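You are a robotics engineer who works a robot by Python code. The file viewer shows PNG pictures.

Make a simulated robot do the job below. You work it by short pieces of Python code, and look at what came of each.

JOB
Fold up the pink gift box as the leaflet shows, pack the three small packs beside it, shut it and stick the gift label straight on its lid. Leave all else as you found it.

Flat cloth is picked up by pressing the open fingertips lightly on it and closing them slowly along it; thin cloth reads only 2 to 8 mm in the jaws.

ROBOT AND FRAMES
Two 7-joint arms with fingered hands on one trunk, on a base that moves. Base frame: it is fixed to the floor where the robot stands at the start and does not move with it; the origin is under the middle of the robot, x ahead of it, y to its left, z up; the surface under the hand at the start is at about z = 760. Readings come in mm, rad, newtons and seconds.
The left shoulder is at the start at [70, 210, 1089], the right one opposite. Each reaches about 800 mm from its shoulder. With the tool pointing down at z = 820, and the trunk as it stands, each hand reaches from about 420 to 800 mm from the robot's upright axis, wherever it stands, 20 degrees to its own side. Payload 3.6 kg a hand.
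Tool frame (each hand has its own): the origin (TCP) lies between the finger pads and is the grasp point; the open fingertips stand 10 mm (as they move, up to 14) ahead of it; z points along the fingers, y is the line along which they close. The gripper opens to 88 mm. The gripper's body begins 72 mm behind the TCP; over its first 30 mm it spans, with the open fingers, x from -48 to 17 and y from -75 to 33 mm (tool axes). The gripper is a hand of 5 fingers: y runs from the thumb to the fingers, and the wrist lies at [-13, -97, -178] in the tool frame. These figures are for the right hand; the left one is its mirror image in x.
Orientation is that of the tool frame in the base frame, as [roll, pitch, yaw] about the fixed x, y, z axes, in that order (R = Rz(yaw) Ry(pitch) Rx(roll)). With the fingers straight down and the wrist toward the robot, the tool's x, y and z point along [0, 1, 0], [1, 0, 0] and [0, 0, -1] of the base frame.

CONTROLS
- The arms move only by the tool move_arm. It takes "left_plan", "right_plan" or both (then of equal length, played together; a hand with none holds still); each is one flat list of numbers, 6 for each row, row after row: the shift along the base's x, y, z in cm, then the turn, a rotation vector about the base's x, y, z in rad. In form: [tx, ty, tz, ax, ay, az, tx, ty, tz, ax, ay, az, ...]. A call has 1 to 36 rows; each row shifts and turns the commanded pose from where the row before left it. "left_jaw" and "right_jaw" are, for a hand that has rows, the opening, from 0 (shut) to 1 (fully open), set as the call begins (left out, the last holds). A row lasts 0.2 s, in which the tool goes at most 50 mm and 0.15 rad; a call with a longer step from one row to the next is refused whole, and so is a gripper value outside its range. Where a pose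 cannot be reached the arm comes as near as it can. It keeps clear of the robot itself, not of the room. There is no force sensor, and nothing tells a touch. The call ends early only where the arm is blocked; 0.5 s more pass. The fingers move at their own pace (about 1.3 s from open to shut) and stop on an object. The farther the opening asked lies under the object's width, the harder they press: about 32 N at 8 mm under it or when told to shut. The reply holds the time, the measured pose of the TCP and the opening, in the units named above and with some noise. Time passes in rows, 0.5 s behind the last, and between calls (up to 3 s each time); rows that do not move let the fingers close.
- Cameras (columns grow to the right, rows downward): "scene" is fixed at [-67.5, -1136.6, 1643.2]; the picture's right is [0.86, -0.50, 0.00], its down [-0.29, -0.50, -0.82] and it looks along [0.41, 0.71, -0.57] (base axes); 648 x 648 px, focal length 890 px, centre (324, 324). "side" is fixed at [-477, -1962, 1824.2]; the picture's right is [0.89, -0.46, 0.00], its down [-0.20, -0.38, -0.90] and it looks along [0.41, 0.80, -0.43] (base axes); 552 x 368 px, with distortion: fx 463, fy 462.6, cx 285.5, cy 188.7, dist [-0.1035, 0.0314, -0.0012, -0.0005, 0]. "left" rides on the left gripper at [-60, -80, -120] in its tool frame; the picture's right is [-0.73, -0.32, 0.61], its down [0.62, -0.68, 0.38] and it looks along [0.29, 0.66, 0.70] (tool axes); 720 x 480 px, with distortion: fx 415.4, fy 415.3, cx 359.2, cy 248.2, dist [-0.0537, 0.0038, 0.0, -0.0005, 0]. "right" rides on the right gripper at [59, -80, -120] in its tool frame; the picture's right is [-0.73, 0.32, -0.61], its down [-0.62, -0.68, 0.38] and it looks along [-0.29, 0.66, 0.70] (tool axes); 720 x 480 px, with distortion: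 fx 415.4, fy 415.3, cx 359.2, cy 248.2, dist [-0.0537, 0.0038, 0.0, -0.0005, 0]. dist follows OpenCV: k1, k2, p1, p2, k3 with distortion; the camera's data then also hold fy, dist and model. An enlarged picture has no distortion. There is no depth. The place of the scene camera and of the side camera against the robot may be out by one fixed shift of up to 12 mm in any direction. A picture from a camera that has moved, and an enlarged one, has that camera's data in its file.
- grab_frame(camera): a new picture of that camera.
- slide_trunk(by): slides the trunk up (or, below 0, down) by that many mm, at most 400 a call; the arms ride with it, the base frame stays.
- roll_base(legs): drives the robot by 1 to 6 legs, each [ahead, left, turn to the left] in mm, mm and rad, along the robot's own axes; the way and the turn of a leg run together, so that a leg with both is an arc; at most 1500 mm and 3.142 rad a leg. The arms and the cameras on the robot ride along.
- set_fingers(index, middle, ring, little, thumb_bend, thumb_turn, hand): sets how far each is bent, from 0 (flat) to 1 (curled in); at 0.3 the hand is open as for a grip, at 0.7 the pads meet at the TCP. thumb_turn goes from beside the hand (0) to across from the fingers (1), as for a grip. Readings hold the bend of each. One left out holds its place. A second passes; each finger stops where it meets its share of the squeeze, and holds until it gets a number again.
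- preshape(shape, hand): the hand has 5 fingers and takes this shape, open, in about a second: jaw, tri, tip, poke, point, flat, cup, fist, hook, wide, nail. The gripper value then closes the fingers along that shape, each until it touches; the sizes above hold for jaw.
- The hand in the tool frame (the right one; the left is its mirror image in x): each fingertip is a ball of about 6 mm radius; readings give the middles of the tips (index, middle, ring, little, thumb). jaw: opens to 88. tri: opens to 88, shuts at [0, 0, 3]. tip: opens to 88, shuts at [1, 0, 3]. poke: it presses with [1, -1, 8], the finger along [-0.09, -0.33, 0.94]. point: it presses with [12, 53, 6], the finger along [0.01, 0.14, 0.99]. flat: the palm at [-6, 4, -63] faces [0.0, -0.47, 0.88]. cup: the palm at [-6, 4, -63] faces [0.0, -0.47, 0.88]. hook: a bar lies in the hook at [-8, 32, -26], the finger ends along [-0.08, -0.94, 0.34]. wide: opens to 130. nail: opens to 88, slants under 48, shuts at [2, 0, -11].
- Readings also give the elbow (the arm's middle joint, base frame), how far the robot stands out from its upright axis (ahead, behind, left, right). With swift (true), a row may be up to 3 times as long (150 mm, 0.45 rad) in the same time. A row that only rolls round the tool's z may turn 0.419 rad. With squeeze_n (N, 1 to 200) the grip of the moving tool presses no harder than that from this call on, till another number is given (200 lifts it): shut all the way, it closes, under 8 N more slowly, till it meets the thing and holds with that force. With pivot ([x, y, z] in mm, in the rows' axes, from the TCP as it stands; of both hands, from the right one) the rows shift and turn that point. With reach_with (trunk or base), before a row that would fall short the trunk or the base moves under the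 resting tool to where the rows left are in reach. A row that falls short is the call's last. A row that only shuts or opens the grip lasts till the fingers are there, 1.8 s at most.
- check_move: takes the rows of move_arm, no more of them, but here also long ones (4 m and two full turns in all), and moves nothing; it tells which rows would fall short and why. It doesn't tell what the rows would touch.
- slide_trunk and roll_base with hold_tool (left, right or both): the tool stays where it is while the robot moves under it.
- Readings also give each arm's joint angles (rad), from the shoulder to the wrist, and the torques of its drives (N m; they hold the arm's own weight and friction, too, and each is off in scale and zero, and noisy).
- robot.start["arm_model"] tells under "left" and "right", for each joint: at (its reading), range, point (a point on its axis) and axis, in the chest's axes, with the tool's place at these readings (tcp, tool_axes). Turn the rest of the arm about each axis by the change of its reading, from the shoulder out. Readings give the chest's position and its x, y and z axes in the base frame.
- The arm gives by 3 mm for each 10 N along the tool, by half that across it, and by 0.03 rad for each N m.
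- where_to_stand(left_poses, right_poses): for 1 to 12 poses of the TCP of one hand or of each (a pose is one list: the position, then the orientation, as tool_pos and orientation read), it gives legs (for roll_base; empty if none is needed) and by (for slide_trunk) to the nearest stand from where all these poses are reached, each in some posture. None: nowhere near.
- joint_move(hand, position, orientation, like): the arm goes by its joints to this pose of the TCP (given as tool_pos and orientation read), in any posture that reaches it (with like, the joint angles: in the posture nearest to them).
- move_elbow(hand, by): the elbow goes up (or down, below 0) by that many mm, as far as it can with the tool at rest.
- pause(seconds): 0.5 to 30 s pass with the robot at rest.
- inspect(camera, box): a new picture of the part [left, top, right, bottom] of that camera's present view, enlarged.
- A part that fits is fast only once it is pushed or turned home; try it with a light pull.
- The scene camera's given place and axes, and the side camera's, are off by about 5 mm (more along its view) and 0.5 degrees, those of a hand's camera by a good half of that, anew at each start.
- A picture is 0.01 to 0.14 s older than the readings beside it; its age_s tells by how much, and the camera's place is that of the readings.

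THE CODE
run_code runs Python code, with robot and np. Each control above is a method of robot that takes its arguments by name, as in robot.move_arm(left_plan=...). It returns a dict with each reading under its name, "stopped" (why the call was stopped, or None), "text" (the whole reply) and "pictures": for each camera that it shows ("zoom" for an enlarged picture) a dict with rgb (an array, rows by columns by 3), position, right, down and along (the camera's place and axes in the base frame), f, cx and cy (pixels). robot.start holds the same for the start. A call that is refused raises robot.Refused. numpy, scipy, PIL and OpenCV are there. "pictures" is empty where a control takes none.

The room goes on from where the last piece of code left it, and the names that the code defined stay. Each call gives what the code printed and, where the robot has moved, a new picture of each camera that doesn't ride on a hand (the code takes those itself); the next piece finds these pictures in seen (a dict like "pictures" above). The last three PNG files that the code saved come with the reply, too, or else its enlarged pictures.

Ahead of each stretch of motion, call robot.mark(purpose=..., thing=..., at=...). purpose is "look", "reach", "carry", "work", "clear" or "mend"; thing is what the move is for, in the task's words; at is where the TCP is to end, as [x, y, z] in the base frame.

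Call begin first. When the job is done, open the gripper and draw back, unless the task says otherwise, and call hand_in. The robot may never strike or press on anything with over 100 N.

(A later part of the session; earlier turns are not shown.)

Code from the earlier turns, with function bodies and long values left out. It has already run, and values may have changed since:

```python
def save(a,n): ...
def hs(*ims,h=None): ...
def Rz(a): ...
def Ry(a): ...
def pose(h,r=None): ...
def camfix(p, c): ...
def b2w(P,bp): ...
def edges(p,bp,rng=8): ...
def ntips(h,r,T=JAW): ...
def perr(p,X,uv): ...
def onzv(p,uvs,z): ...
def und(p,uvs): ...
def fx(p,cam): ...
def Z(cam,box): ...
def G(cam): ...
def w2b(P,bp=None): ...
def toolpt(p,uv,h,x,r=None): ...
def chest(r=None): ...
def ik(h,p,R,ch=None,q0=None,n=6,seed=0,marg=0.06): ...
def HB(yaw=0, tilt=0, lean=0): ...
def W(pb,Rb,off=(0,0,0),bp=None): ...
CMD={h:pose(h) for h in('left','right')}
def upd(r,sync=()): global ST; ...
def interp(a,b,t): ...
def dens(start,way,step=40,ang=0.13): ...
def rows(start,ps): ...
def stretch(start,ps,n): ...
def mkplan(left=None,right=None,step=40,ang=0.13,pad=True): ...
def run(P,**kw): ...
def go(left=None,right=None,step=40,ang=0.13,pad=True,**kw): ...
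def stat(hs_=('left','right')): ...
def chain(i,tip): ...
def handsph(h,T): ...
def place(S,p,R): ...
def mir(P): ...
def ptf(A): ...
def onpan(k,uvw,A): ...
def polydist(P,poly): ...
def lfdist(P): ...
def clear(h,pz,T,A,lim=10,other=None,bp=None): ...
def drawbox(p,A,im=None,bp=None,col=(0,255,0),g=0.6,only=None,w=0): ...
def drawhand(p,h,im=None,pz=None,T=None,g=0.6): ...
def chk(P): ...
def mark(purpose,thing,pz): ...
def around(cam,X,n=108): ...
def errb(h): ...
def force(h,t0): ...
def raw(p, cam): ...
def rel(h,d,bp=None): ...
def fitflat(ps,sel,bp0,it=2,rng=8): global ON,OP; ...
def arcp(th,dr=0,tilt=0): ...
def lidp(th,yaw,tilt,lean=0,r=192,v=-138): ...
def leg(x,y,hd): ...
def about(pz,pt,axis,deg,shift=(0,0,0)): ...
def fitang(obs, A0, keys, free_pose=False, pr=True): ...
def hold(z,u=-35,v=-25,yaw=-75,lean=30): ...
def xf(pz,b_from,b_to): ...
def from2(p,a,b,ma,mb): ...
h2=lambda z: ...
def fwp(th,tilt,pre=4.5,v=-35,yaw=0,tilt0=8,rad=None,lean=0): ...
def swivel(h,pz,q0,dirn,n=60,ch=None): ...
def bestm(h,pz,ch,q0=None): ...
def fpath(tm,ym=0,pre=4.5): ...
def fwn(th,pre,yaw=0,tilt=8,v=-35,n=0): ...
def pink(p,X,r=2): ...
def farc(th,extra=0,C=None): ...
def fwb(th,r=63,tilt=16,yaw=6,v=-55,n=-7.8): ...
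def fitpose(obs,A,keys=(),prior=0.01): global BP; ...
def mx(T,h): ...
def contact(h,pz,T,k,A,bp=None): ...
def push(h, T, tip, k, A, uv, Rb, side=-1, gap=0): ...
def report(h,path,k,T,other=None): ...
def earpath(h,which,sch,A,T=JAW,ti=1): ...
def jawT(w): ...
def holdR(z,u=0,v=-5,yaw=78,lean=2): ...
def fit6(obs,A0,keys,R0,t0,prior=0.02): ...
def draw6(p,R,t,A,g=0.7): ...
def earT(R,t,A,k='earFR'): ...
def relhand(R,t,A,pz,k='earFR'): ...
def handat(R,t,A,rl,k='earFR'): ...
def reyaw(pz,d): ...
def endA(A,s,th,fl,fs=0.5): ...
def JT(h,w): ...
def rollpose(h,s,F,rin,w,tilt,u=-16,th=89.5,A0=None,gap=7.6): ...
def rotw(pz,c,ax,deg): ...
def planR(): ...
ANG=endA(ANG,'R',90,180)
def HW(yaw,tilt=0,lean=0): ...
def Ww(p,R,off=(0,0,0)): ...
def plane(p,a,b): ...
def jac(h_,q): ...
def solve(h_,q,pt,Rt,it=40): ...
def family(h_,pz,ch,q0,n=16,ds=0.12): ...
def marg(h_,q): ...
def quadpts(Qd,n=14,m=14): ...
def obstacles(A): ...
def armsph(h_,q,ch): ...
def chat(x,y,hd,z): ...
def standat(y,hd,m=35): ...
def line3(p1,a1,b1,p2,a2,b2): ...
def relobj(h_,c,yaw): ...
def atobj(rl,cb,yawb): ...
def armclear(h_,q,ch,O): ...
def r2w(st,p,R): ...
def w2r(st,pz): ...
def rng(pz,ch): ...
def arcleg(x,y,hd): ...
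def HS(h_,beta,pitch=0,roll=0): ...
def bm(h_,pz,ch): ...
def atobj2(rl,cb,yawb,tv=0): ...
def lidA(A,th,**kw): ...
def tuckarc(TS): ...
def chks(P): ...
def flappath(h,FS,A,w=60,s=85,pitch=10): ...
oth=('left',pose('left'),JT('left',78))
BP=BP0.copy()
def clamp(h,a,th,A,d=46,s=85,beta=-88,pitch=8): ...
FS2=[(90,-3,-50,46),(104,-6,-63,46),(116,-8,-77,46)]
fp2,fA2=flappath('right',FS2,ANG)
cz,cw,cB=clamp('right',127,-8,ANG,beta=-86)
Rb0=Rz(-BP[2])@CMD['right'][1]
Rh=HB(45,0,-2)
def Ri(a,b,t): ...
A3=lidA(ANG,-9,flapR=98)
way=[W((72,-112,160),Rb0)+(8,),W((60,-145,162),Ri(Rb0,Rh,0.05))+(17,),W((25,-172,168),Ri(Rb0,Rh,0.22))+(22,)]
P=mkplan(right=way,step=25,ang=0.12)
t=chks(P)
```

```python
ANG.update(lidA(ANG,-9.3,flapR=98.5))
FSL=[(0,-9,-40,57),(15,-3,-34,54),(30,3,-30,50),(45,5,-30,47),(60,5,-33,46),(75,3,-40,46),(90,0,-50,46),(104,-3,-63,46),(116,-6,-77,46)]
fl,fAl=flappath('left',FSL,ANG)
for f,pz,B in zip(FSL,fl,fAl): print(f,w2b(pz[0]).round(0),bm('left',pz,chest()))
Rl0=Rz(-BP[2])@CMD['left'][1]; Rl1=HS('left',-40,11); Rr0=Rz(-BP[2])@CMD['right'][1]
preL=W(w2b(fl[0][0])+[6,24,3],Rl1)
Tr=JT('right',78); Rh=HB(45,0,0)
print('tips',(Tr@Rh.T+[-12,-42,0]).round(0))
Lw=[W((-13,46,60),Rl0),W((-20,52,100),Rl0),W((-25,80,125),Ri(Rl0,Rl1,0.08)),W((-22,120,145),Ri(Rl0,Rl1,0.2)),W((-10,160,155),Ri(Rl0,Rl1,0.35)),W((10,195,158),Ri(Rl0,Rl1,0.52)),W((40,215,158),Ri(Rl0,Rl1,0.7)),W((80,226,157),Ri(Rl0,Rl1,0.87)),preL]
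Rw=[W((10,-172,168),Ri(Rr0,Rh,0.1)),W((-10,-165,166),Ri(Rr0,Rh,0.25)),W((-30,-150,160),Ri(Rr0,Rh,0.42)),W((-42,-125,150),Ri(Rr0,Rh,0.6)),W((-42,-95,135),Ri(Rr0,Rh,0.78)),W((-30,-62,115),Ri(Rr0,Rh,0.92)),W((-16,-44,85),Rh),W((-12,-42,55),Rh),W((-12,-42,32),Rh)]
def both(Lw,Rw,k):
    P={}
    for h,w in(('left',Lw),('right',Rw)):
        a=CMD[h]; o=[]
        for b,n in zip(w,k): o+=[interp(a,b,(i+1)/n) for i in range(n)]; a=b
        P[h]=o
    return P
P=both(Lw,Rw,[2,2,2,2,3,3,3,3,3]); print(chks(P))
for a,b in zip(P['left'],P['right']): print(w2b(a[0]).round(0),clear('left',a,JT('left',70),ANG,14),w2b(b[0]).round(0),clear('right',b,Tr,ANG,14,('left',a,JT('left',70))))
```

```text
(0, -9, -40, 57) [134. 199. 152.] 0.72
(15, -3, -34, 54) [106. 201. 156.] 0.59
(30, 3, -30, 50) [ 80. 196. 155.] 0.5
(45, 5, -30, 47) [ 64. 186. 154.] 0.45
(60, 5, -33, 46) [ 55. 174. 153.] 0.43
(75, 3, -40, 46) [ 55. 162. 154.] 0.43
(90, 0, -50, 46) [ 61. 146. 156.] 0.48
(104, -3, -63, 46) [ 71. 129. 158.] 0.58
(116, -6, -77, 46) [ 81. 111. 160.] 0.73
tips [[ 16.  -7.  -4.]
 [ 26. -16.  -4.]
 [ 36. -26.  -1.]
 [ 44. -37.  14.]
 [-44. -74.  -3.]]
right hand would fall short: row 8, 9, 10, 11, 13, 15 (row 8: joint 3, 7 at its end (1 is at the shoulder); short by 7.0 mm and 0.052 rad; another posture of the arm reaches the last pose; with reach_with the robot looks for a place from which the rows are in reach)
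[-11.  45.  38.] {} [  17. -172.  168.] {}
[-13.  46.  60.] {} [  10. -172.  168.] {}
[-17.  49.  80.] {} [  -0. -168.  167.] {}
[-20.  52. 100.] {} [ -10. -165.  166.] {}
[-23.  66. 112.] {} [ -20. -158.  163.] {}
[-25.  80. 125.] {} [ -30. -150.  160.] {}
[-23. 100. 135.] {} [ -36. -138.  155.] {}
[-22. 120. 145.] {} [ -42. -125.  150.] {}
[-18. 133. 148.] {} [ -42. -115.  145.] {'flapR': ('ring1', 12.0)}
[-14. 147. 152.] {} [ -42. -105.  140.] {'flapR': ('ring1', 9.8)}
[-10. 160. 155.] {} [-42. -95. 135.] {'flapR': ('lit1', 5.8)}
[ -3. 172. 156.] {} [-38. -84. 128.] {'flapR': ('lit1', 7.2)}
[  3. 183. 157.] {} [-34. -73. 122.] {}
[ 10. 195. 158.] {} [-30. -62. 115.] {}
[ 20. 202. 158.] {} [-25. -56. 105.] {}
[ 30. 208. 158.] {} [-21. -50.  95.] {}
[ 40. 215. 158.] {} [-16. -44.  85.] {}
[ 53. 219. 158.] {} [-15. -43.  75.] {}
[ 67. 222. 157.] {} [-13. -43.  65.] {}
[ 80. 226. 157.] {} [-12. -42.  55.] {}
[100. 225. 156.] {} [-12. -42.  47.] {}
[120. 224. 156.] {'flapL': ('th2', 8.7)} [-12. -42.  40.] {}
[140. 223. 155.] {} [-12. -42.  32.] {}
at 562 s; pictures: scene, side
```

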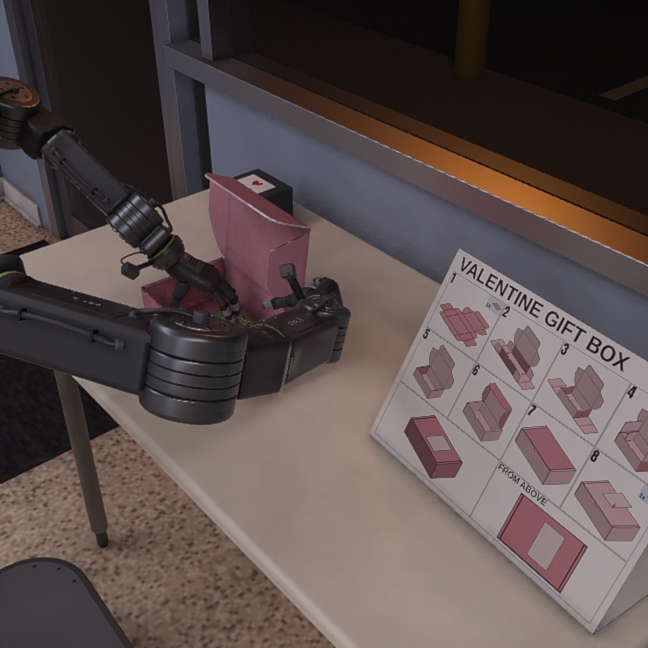

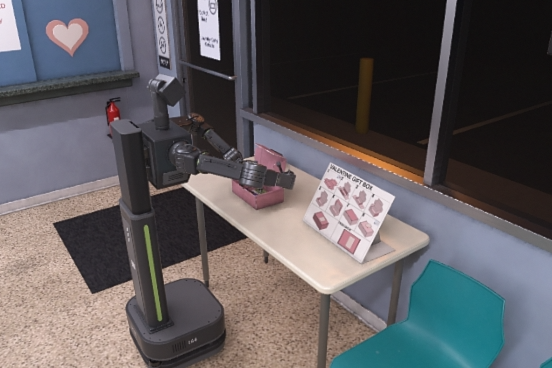

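```python
def Rroute(t,yw,tl):
    R=Ri(Rr0,Rh,t); s=np.sin(np.pi*t)
    return Rz(np.radians(yw*s))@Ry(-np.radians(tl*s))@R
pos=[(10,-172,168),(-12,-167,166),(-34,-152,160),(-48,-125,150),(-48,-95,135),(-32,-62,115),(-16,-44,85),(-12,-42,55),(-12,-42,32)]
ts=[0.1,0.25,0.42,0.6,0.78,0.92,1,1,1]
for yw,tl in [(-15,0),(-25,0),(-20,10),(-20,-10),(0,-15),(0,15)]:
    Rw=[W(p,Rroute(t,yw,tl)) for p,t in zip(pos,ts)]
    P=both(Lw,Rw,[2,2,2,2,3,3,3,3,3]); print(yw,tl,chks(P)[:150],[clear('right',b,Tr,ANG,8,('left',a,JT('left',70))) for a,b in zip(P['left'],P['right']) if clear('right',b,Tr,ANG,8,('left',a,JT('left',70)))])
```

```text
-15 0 right hand would fall short: row 5, 6, 7, 8, 11 (row 5: joint 3, 7 at its end (1 is at the shoulder); short by 5.0 mm and 0.035 rad; another posture o []
-25 0 every row is in reach []
-20 10 every row is in reach []
-20 -10 right hand would fall short: row 5, 6, 7, 8 (row 5: joint 3, 7 at its end (1 is at the shoulder); short by 15.0 mm and 0.087 rad; another posture of t []
0 -15 right hand would fall short: row 10, 12, 14, 16 (row 10: joint 3, 7 at its end (1 is at the shoulder); short by 12.0 mm and 0.105 rad; another posture [{'flapR': ('lit0', 6.7)}]
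0 15 every row is in reach []
at 566 s; pictures: scene, side
```

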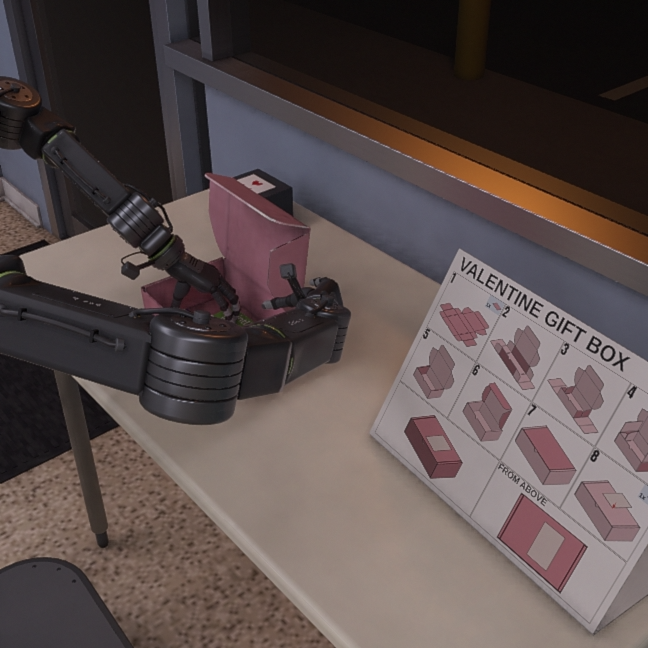

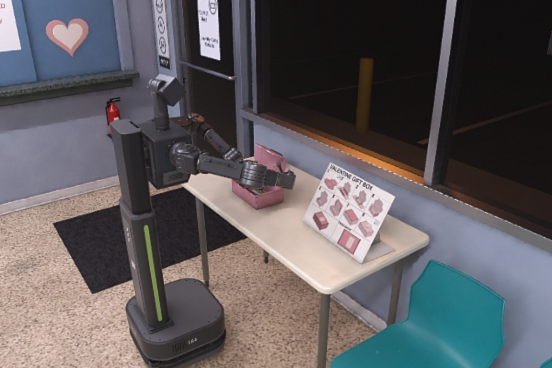

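```python
Rw=[W(p,Rroute(t,-22,12)) for p,t in zip(pos,ts)]
P=both(Lw,Rw,[2,2,2,2,3,3,3,3,3]); 
P['left']+=[P['left'][-1]]*2; P['right']+=[W((-12,-42,24),Rh),W((-12,-42,16),Rh)]
t=chks(P); print(t)
if 'fall short' not in t:
    mark('reach','pink gift box: left side flap of the lid',preL)
    r=run({h:v[:14] for h,v in P.items()})
    if not r.get('stopped'):
        r=run({h:v[14:] for h,v in P.items()},left_jaw=0.68)
    z=around('scene',b2w((60,20,150),BP),260); pr=G('right'); pl=G('left')
    save(drawbox(z,ANG),'g1.png'); save(drawbox(pr,ANG),'g2.png'); save(drawbox(pl,ANG),'g3.png')
```

```text
every row is in reach
left t 572.6 box [ 11.8 196.2 159.8] err [1.8 1.2 1.8] rot 0.004 w 79.8 bend [0.31, 0.3, 0.3, 0.31, 0.35, 0.97] q [1.094, 1.283, -1.464, 2.159, 0.218, -0.417, 1.963]
right t 572.6 box [-31.8 -60.8 115.1] err [0.2 1.2 0.1] rot 0.003 w 77.9 bend [0.35, 0.35, 0.35, 0.35, 0.33, 0.98] q [1.902, 0.738, -2.264, 2.119, 0.792, -0.552, 1.218]
left t 576.5 box [141.1 223.5 157.2] err [ 1.2 -0.   2.1] rot 0.002 w 57.8 bend [0.43, 0.43, 0.43, 0.43, 0.44, 0.99] q [0.476, 0.742, -0.691, 1.78, -0.251, -0.677, 2.709]
right t 576.5 box [-10.3 -42.2  26.1] err [ 1.7 -0.2 10.1] rot 0.022 w 75.9 bend [0.35, 0.35, 0.35, 0.35, 0.36, 0.98] q [1.567, 0.618, -2.136, 1.845, 0.763, -0.506, 0.955]
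at 576 s; pictures: scene, side, g1.png, g2.png, g3.png
```

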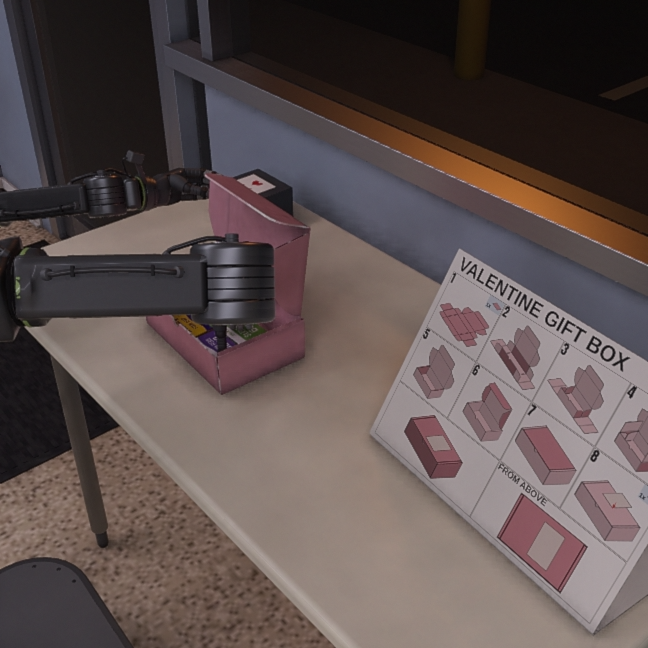

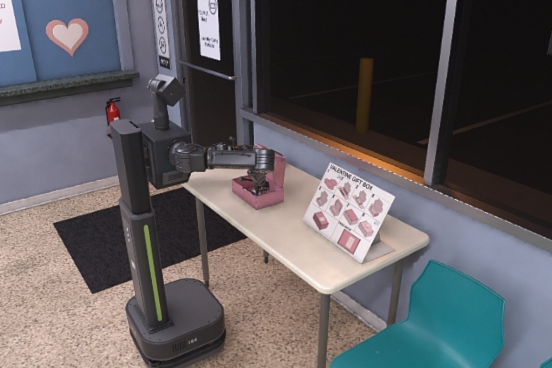

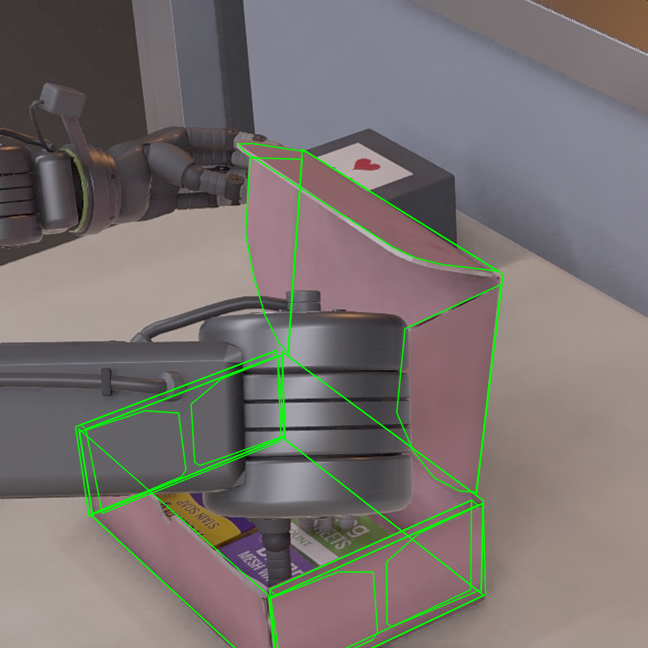

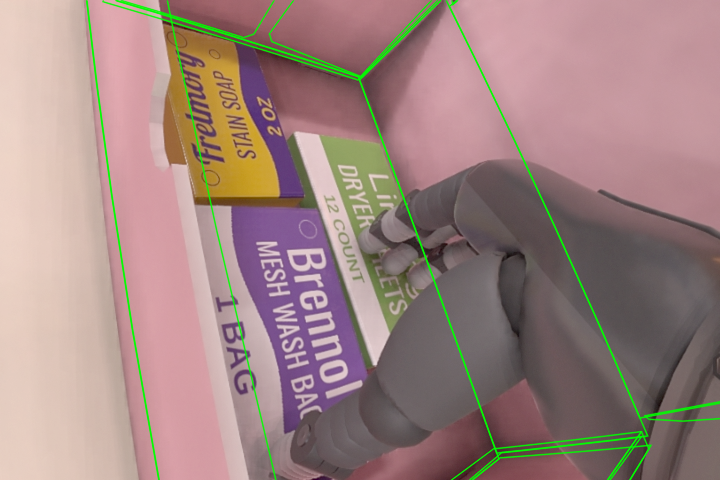

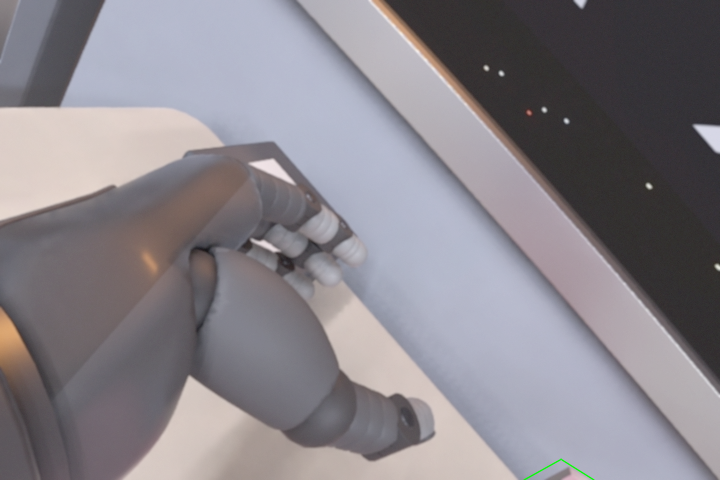

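```python
othR=('right',pose('right'),JT('right',76))
midL=W(w2b(fl[0][0])+[8,6,1],HS('left',-40,10))
P=mkplan(left=[midL+(18,)]+fl,step=14,ang=0.1); t=chks(P); print(len(P['left']),t)
for pz,B in zip(fl,fAl): print(w2b(pz[0]).round(0),clear('left',pz,JT('left',60),B,15,othR))
if 'fall short' not in t:
    mark('work','pink gift box: left side flap of the lid',fl[-1]); run(P)
    z=around('scene',b2w((60,20,150),BP),260); pr=G('right'); pl=G('left')
    save(drawbox(z,fAl[-1]),'g1.png'); save(drawbox(pr,fAl[-1]),'g2.png'); save(drawbox(pl,fAl[-1]),'g3.png')
```

```text
22 every row is in reach
[134. 199. 152.] {'flapL': ('th1', 0.0)}
[106. 201. 156.] {'flapL': ('th1', 0.0)}
[ 80. 196. 155.] {'flapL': ('th1', 0.0)}
[ 64. 186. 154.] {'flapL': ('th1', 0.0)}
[ 55. 174. 153.] {'flapL': ('th2', 0.0)}
[ 55. 162. 154.] {'flapL': ('th2', 0.0)}
[ 61. 146. 156.] {'flapL': ('th2', 0.0)}
[ 71. 129. 158.] {'flapL': ('th2', 0.0)}
[ 81. 111. 160.] {'flapL': ('th2', 0.0)}
left t 581.8 box [ 82.9 113.1 161.6] err [1.4 2.  1.3] rot 0.006 w 59.7 bend [0.43, 0.43, 0.43, 0.43, 0.43, 0.99] q [0.75, 0.878, -1.082, 1.759, 0.264, -0.127, 2.375]
at 582 s; pictures: scene, side, g1.png, g2.png, g3.png
```

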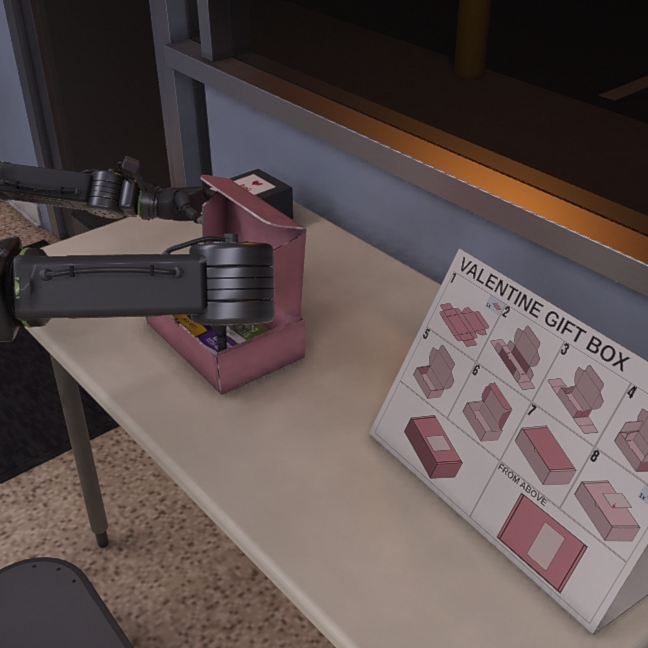

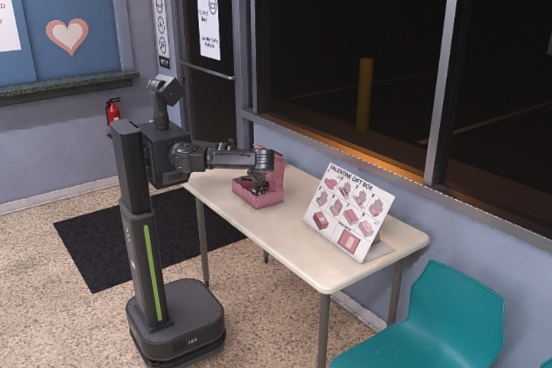

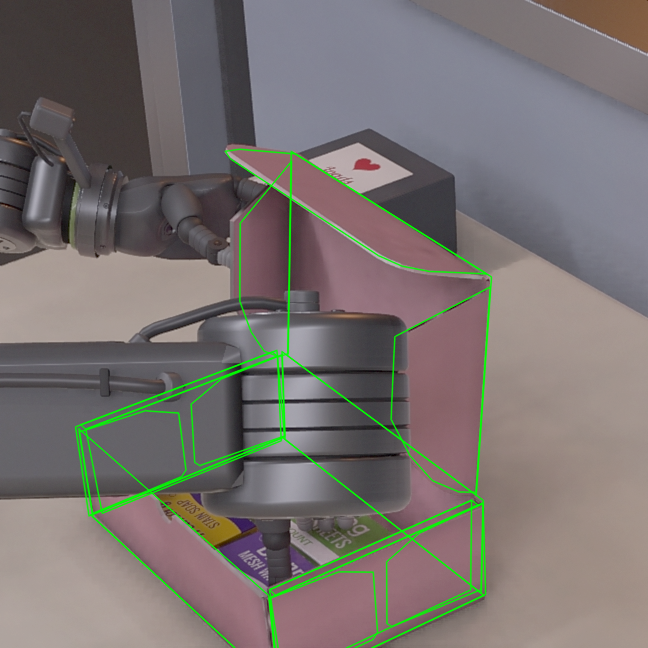

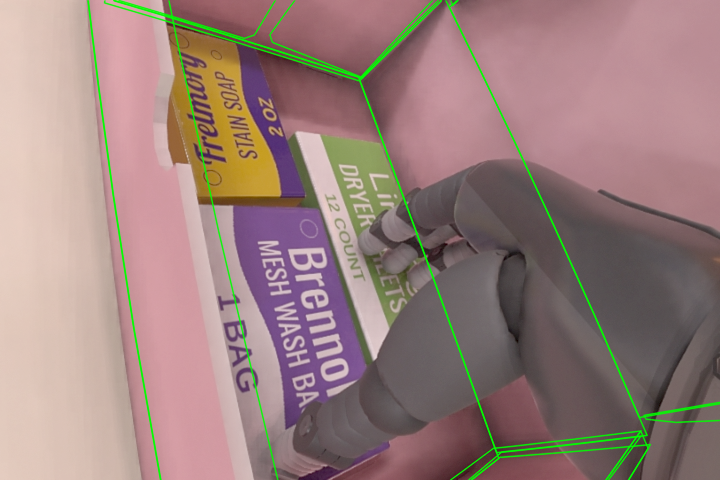

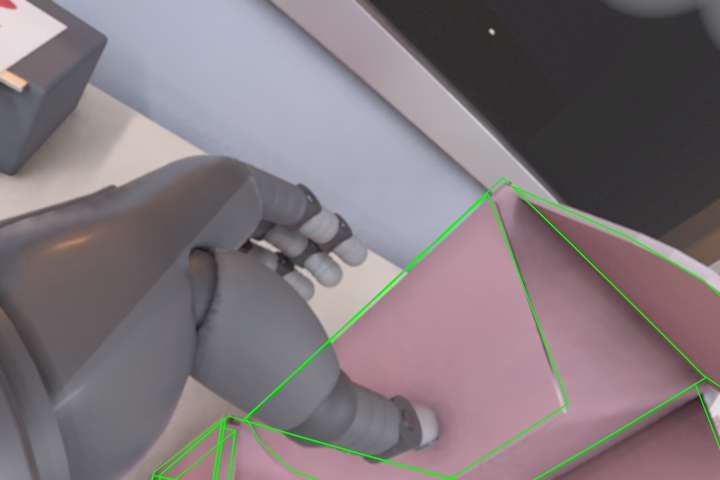

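```python
cz,cw,cB=clamp('left',128,-6,ANG,beta=-86); cz=(cz[0]-Rz(BP[2])@np.array([0,1.5,1]),cz[1]); print(w2b(cz[0]).round(0),cw,clear('left',cz,JT('left',cw),cB,12,othR))
P=mkplan(left=[cz],step=6,ang=0.05); P['left']+= [cz]*3; t=chks(P); print(t)
if 'fall short' not in t:
    mark('work','pink gift box: left side flap of the lid',cz); run(P,left_jaw=(cw+1)/88,squeeze_n=15)
    z=around('scene',b2w((60,20,150),BP),260); pl=G('left')
    save(drawbox(z,cB),'g1.png'); save(drawbox(pl,cB),'g2.png')
```

```text
[ 75.  95. 158.] 35.86595573085163 {'lid': ('lit2', -3.8), 'flapL': ('lit2', -3.4)}
every row is in reach
left t 583.6 box [ 75.9  99.7 159.7] err [1.1 4.7 1.5] rot 0.008 w 28.4 bend [0.57, 0.56, 0.56, 0.6, 0.58, 1.0] q [1.061, 0.897, -1.463, 1.672, 0.408, 0.07, 2.443]
at 584 s; pictures: scene, side, g1.png, g2.png
```

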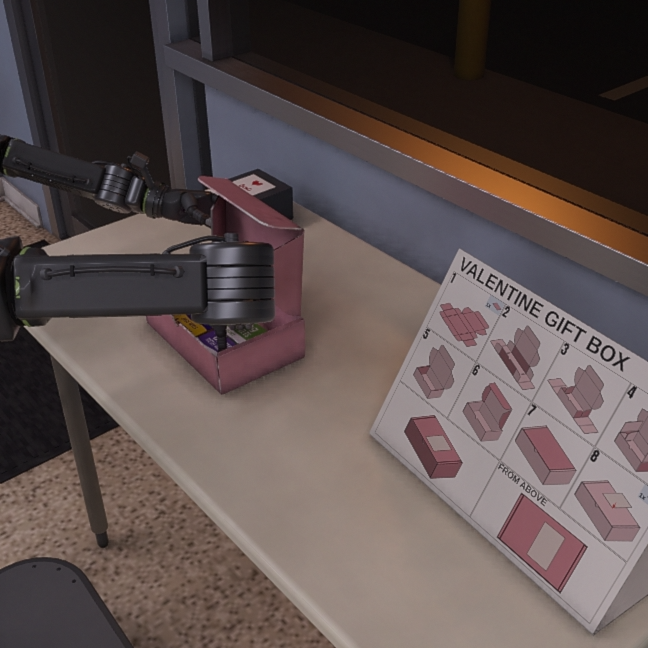

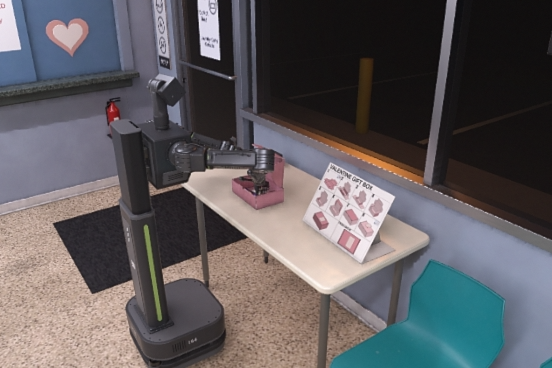

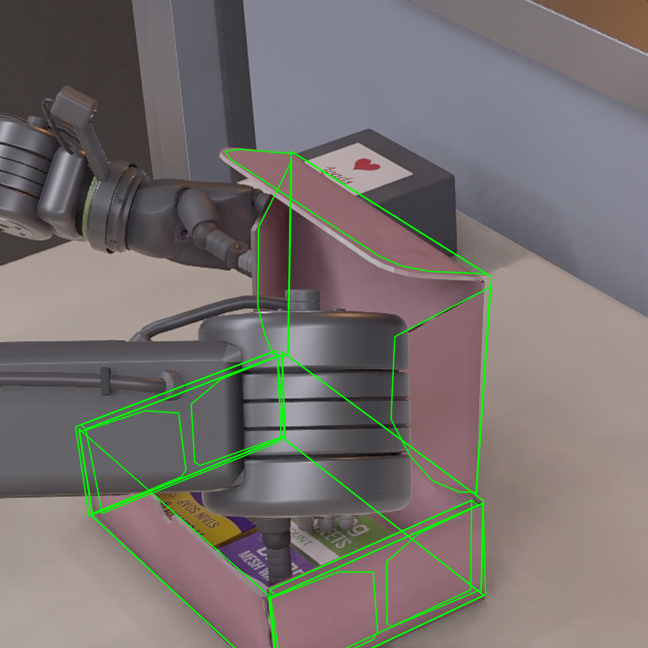

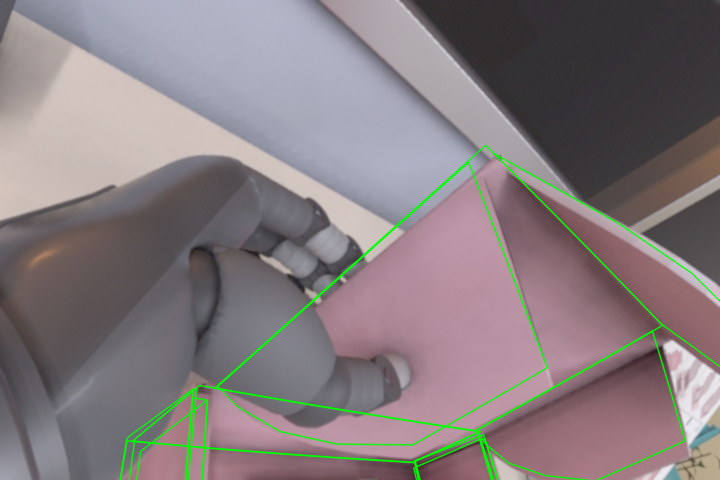

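```python
Rb0=Rz(-BP[2])@CMD['left'][1]
A3=lidA(ANG,-5,flapL=97)
Rbs=HB(-87,15,-14)
way=[W((72,113,159),Rb0)+(9,),W((70,145,158),Ri(Rb0,Rbs,0.06))+(16,),W((90,168,150),Ri(Rb0,Rbs,0.2))+(20,)]
P=mkplan(left=way,step=25,ang=0.12); P['left']=[CMD['left']]+P['left']; t=chks(P); print(t)
for pz in P['left']: print(w2b(pz[0]).round(0),clear('left',pz,JT('left',80),A3,15,othR))
for tl in (5,15,25):
  for ln in(-8,-14,-20,14):
    pz=W((97,60,42),HB(-87,tl,ln)); print(tl,ln,bm('left',pz,chest()),w2b(pz[0]+pz[1]@[13,-97,-178]).round(0),clear('left',pz,JT('left',80),A3,8))
```

```text
every row is in reach
[ 75.  95. 158.] {'flapL': ('th1', -8.2)}
[ 74. 101. 158.] {'flapL': ('th2', -7.6)}
[ 73. 107. 159.] {'flapL': ('th2', -6.7)}
[ 72. 113. 159.] {'flapL': ('th2', -4.1)}
[ 71. 124. 159.] {'flapL': ('th2', 7.6)}
[ 71. 134. 158.] {}
[ 70. 145. 158.] {}
[ 77. 153. 155.] {}
[ 83. 160. 153.] {}
[ 90. 168. 150.] {}
5 -8 0.36 [127. 174. 207.] {'back': ('th1', 4.3), 'lid': ('palm', -2.2), 'flapL': ('palm', -1.9)}
5 -14 -9.0 [145. 175. 203.] {'back': ('th2', 4.6), 'lid': ('palm', 7.2), 'flapL': ('palm', 7.4)}
5 -20 -9.0 [161. 176. 196.] {'back': ('th2', 4.0)}
5 14 0.75 [ 63. 171. 209.] {'back': ('idx0', -7.5), 'lid': ('flange', -22.5), 'flapL': ('flange', -24.3)}
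15 -8 0.36 [123. 201. 186.] {'back': ('th1', 3.6), 'lid': ('palm', -2.7), 'flapL': ('palm', -2.7)}
15 -14 -9.0 [138. 202. 181.] {'back': ('th2', 3.2), 'lid': ('palm', 5.5), 'flapL': ('palm', 5.5)}
15 -20 -9.0 [152. 203. 176.] {'back': ('th2', 1.8)}
15 14 0.7 [ 67. 198. 188.] {'back': ('th0', -7.9), 'lid': ('palm', -13.3), 'earBL': ('th0', 6.7), 'flapL': ('palm', -15.0), 'stripL': ('th0', 4.2), 'inL': ('th0', 4.2)}
25 -8 0.3 [118. 224. 159.] {'back': ('th0', 2.4), 'lid': ('palm', -2.9), 'earBL': ('th0', 5.9), 'flapL': ('palm', -2.9)}
25 -14 -9.0 [130. 225. 156.] {'back': ('th2', 2.0), 'lid': ('palm', 4.2), 'flapL': ('palm', 4.2)}
25 -20 -9.0 [142. 226. 151.] {'back': ('th2', -0.2)}
25 14 0.59 [ 72. 222. 162.] {'back': ('th0', -9.9), 'lid': ('palm', -13.4), 'earBL': ('th0', -0.7), 'flapL': ('th0', -13.9), 'outL': ('th0', 1.1), 'stripL': ('th0', -2.9), 'inL': ('th0', -2.9)}
at 584 s; pictures: scene, side
```

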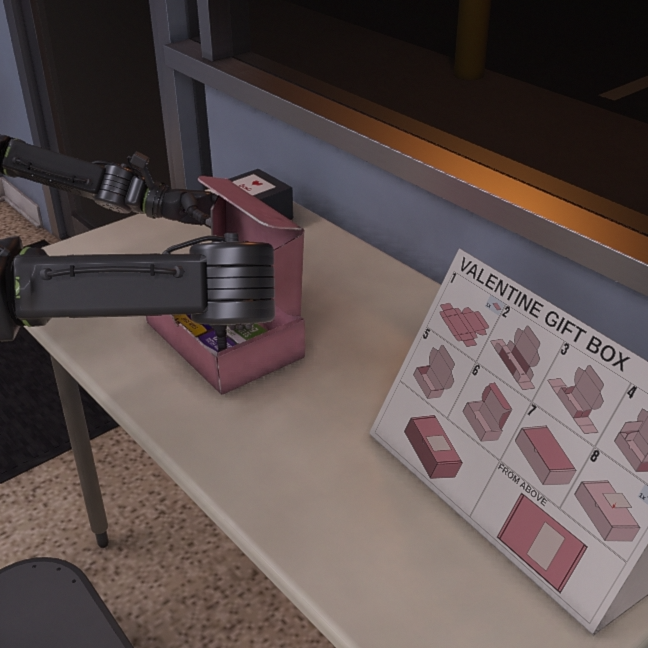

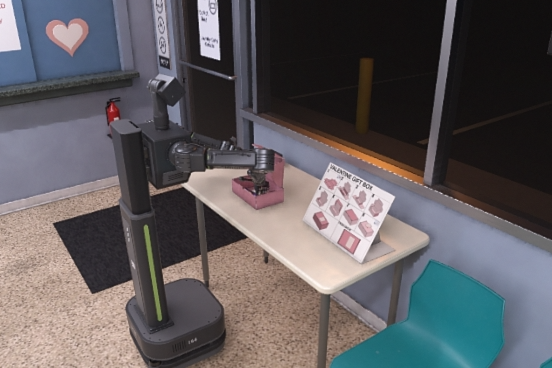

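```python
Rbs=HB(-87,15,-6)
way=[W((72,113,159),Rb0)+(9,),W((70,145,158),Ri(Rb0,Rbs,0.06))+(16,),W((82,172,148),Ri(Rb0,Rbs,0.22))+(20,)]
P=mkplan(left=way,step=25,ang=0.12); P['left']=[CMD['left']]+P['left']; t=chks(P); print(t)
if 'fall short' not in t:
    mark('clear','pink gift box: left side flap of the lid',way[-1]); run(P,left_jaw=0.9,squeeze_n=32)
    z=around('scene',b2w((60,20,150),BP),260); pl=G('left'); pr=G('right')
    save(drawbox(z,A3),'g1.png'); save(drawbox(pl,A3),'g2.png')
```

```text
every row is in reach
left t 586.8 box [ 83.3 172.7 149.7] err [1.3 0.7 1.7] rot 0.002 w 79.5 bend [0.34, 0.34, 0.34, 0.35, 0.33, 0.97] q [1.281, 0.923, -1.733, 1.36, 0.169, 0.592, 2.426]
at 587 s; pictures: scene, side, g1.png, g2.png
```

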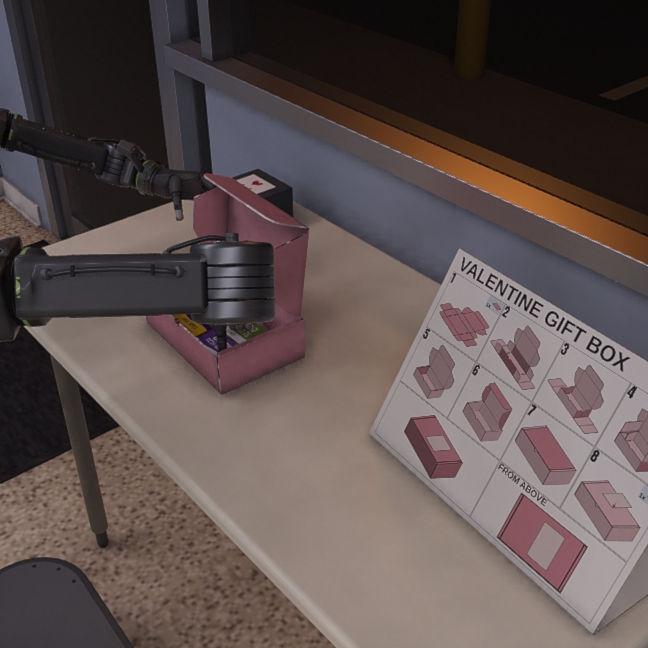

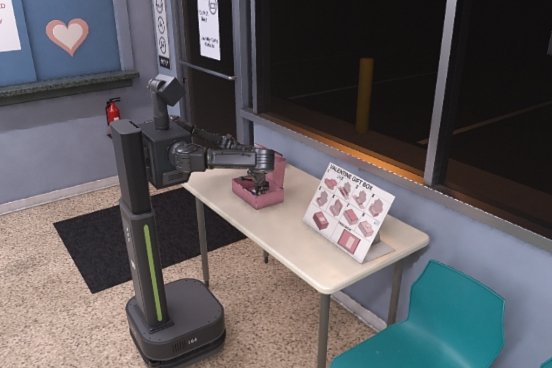

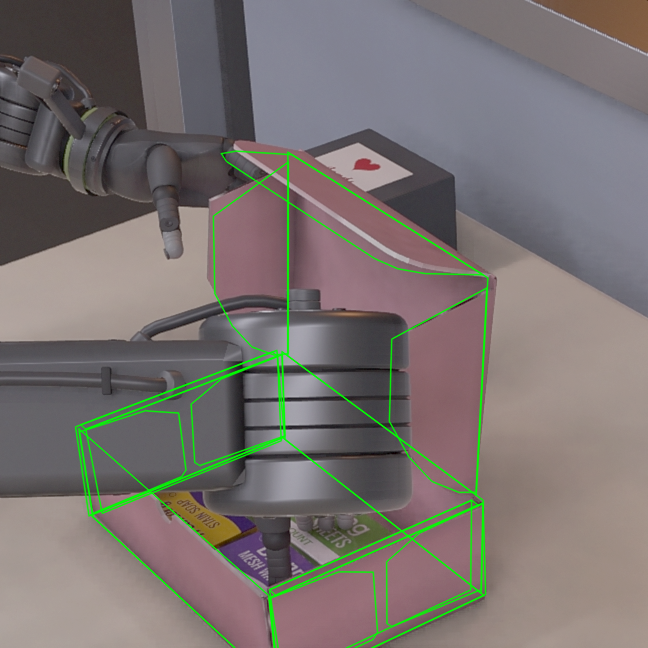

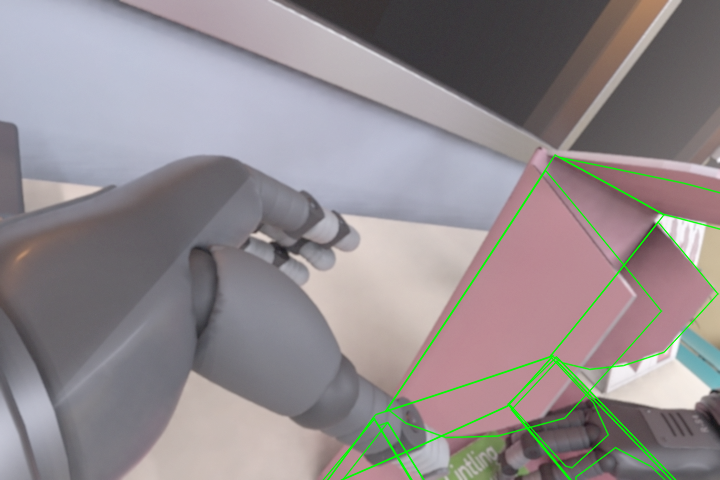

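```python
BP0=BP.copy()
obs=[(z,'lid',(307,-112,0),(495,277)),(z,'flapL',(278,175.5,0),(210,199)),(z,'flapL',(221,175.5,0),(208,275)),(pl,'flapL',(278,175.5,0),(633,294)),(pl,'lid',(307,112,0),(541,151)),(z,'front',(-152,-119.5,0),(268,594)),(z,'tuck',(374,-84,0),(409,261))]
A4=fitpose(obs,A3,['lid','tuck','flapL']); print(BP-BP0,A4['lid']-3)
BP1=BP.copy(); save(hs(drawbox(z,A4),drawbox(pl,A4)),'g1.png'); BP=BP0.copy()
```

```text
dpose [ 0.9 -0.9] -0.64 {'lid': -4.4, 'tuck': 79.2, 'flapL': 78.5} [  1.7   0.1  -0.6   0.4  -0.3   1.5  -0.4  -0.6  -0.3  -1.6   0.1   1.1 -15.1  -0.2]
[ 0.988 -0.786 -0.011  0.   ] -7.360501449566634
at 587 s; pictures: g1.png
```

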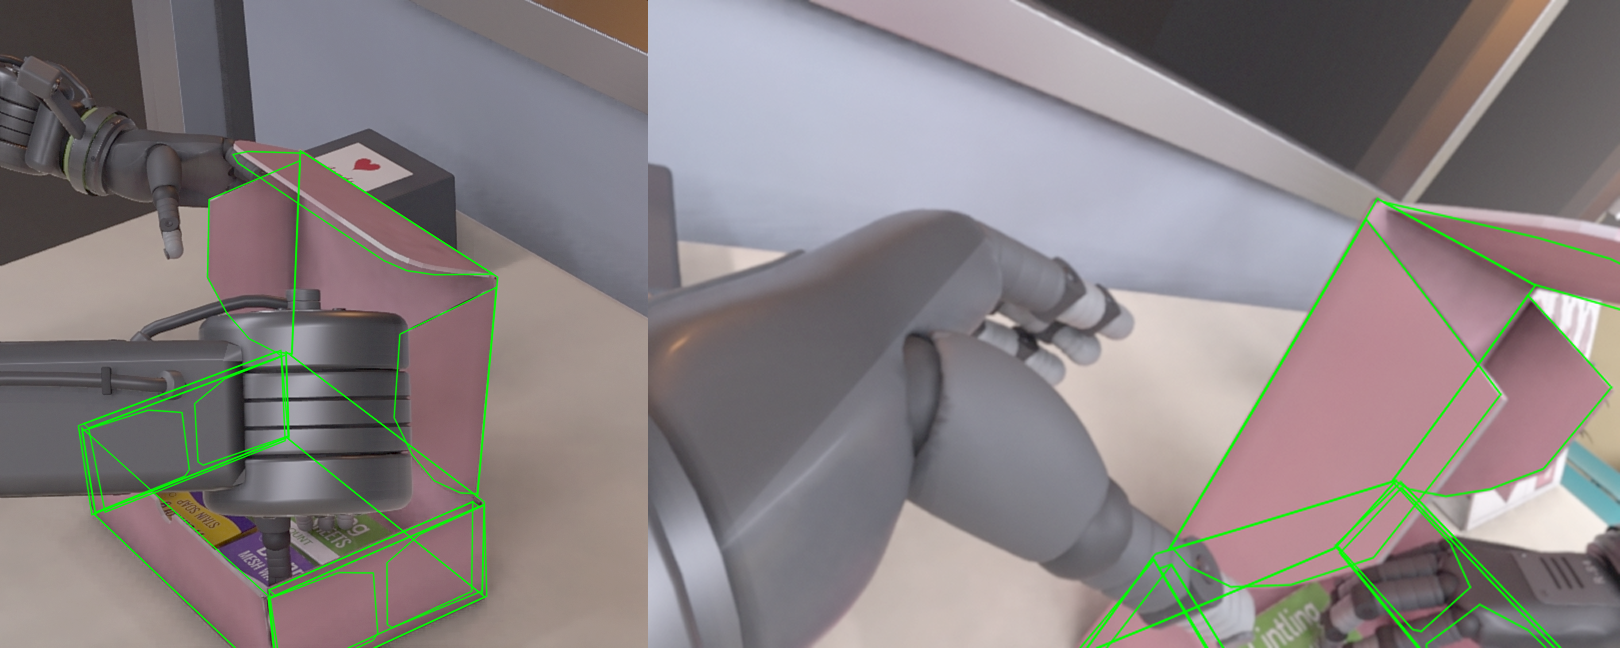

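```python
BP=(BP0+BP1)/2
ANG.update(lidA(ANG,-7.4,flapL=78.5,tuck=74))
FS3=[(80,-7,-70,47),(92,-7,-72,47),(106,-7,-75,47),(119,-8,-78,47)]
f3,fA3=flappath('left',FS3,ANG,w=79,pitch=14)
pre3=(f3[0][0]+Rz(BP[2])@np.array([0,9,0]),f3[0][1])
P=mkplan(left=[pre3+(14,)]+f3,step=9,ang=0.1); t=chks(P); print(len(P['left']),t)
for pz in P['left'][:5]: print(w2b(pz[0]).round(0),clear('left',pz,JT('left',79),ANG,15,othR))
for pz,B in zip(f3,fA3): print(w2b(pz[0]).round(0),clear('left',pz,JT('left',79),B,15,othR))
```

```text
14 every row is in reach
[ 82. 170. 149.] {}
[ 83. 168. 151.] {}
[ 85. 165. 152.] {}
[ 86. 162. 154.] {}
[ 87. 160. 155.] {}
[ 90. 146. 158.] {'flapL': ('th2', 0.0)}
[ 88. 134. 158.] {'flapL': ('th2', 0.0)}
[ 89. 121. 158.] {'flapL': ('th2', 0.0)}
[ 94. 108. 158.] {'flapL': ('th2', 0.0)}
at 587 s; pictures: scene, side
```

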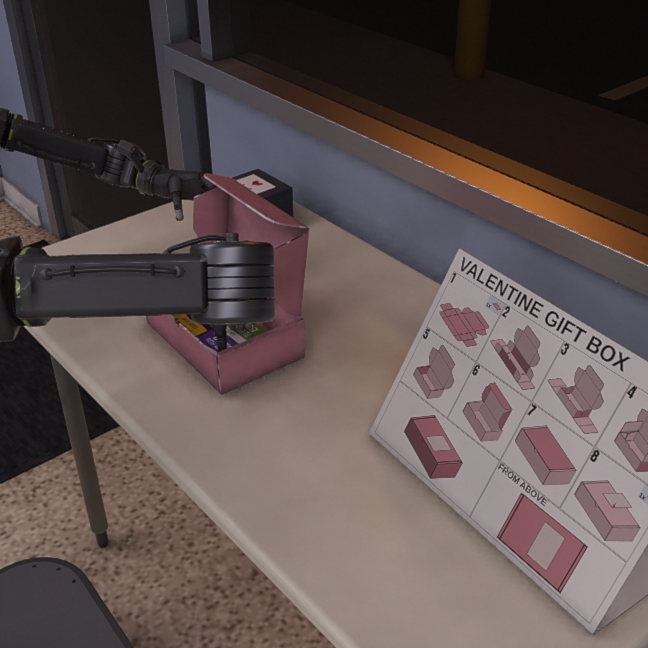

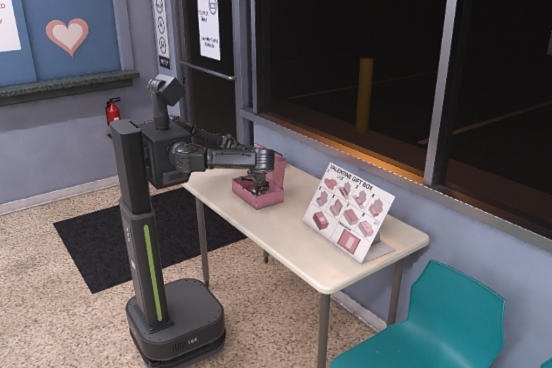

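```python
mark('mend','pink gift box: left side flap of the lid',f3[-1]); run(P)
z=around('scene',b2w((60,20,150),BP),260); pl=G('left')
save(drawbox(z,fA3[-1]),'g1.png'); save(drawbox(pl,fA3[-1]),'g2.png')
```

```text
left t 590.2 box [ 96.1 110.3 160.7] err [2.2 2.4 2.2] rot 0.005 w 79.5 bend [0.34, 0.34, 0.34, 0.35, 0.33, 0.98] q [0.929, 0.876, -1.26, 1.703, 0.442, -0.133, 2.293]
at 590 s; pictures: scene, side, g1.png, g2.png
```

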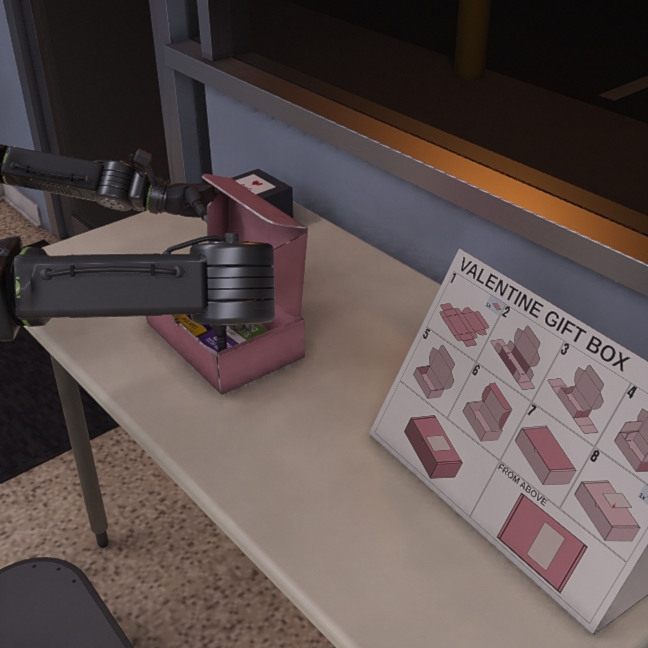

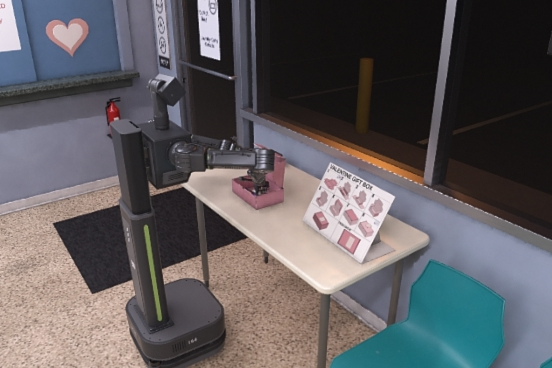

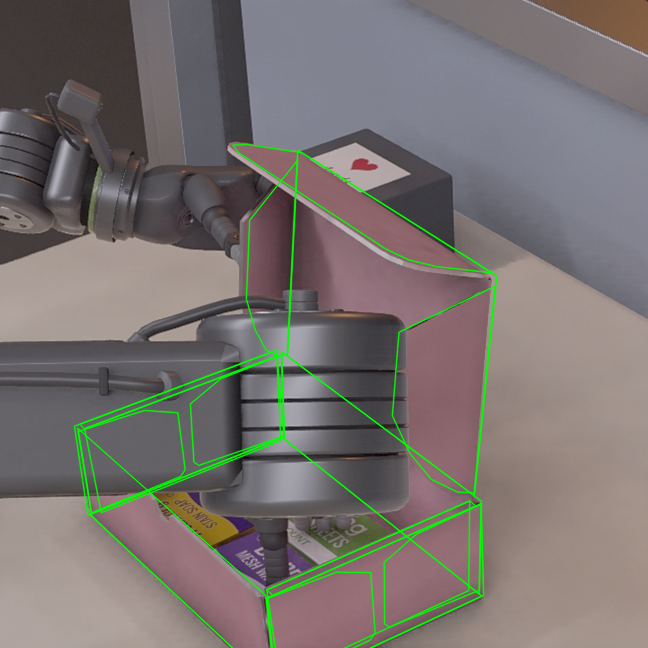

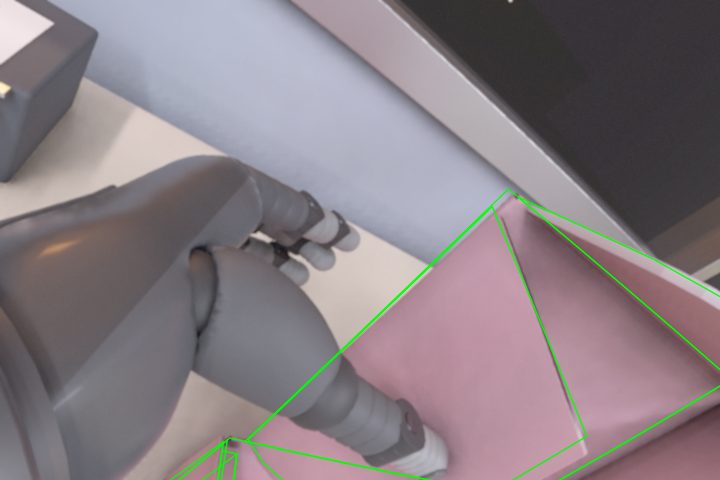

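```python
upd(robot.pause(seconds=9))
Rb0=Rz(-BP[2])@CMD['left'][1]
way=[W((92,128,158),Rb0)+(10,),W((92,152,155),Ri(Rb0,Rbs,0.1))+(14,),W((102,175,142),Ri(Rb0,Rbs,0.3))+(20,)]
P=mkplan(left=way,step=25,ang=0.13); t=chks(P); print(t)
A3=lidA(ANG,-7,flapL=95)
for pz in P['left']: print(w2b(pz[0]).round(0),clear('left',pz,JT('left',80),A3,15,othR))
if 'fall short' not in t:
    mark('clear','pink gift box: left side flap of the lid',way[-1]); run(P)
    z=around('scene',b2w((60,20,150),BP),260); pl=G('left'); pr=G('right')
    save(drawbox(z,A3),'g1.png'); save(drawbox(pl,A3),'g2.png')
```

```text
every row is in reach
[ 93. 115. 158.] {'flapL': ('th2', -6.4)}
[ 93. 121. 158.] {'flapL': ('th2', -6.3)}
[ 92. 128. 158.] {'flapL': ('th2', 0.4)}
[ 92. 140. 156.] {}
[ 92. 152. 155.] {}
[ 94. 158. 152.] {}
[ 97. 163. 148.] {}
[ 99. 169. 145.] {}
[102. 175. 142.] {}
left t 601.5 box [103.9 175.7 145.3] err [1.9 0.7 3.3] rot 0.006 w 79.2 bend [0.34, 0.34, 0.34, 0.35, 0.34, 0.98] q [1.335, 0.871, -1.799, 1.285, 0.218, 0.583, 2.246]
at 601 s; pictures: scene, side, g1.png, g2.png
```

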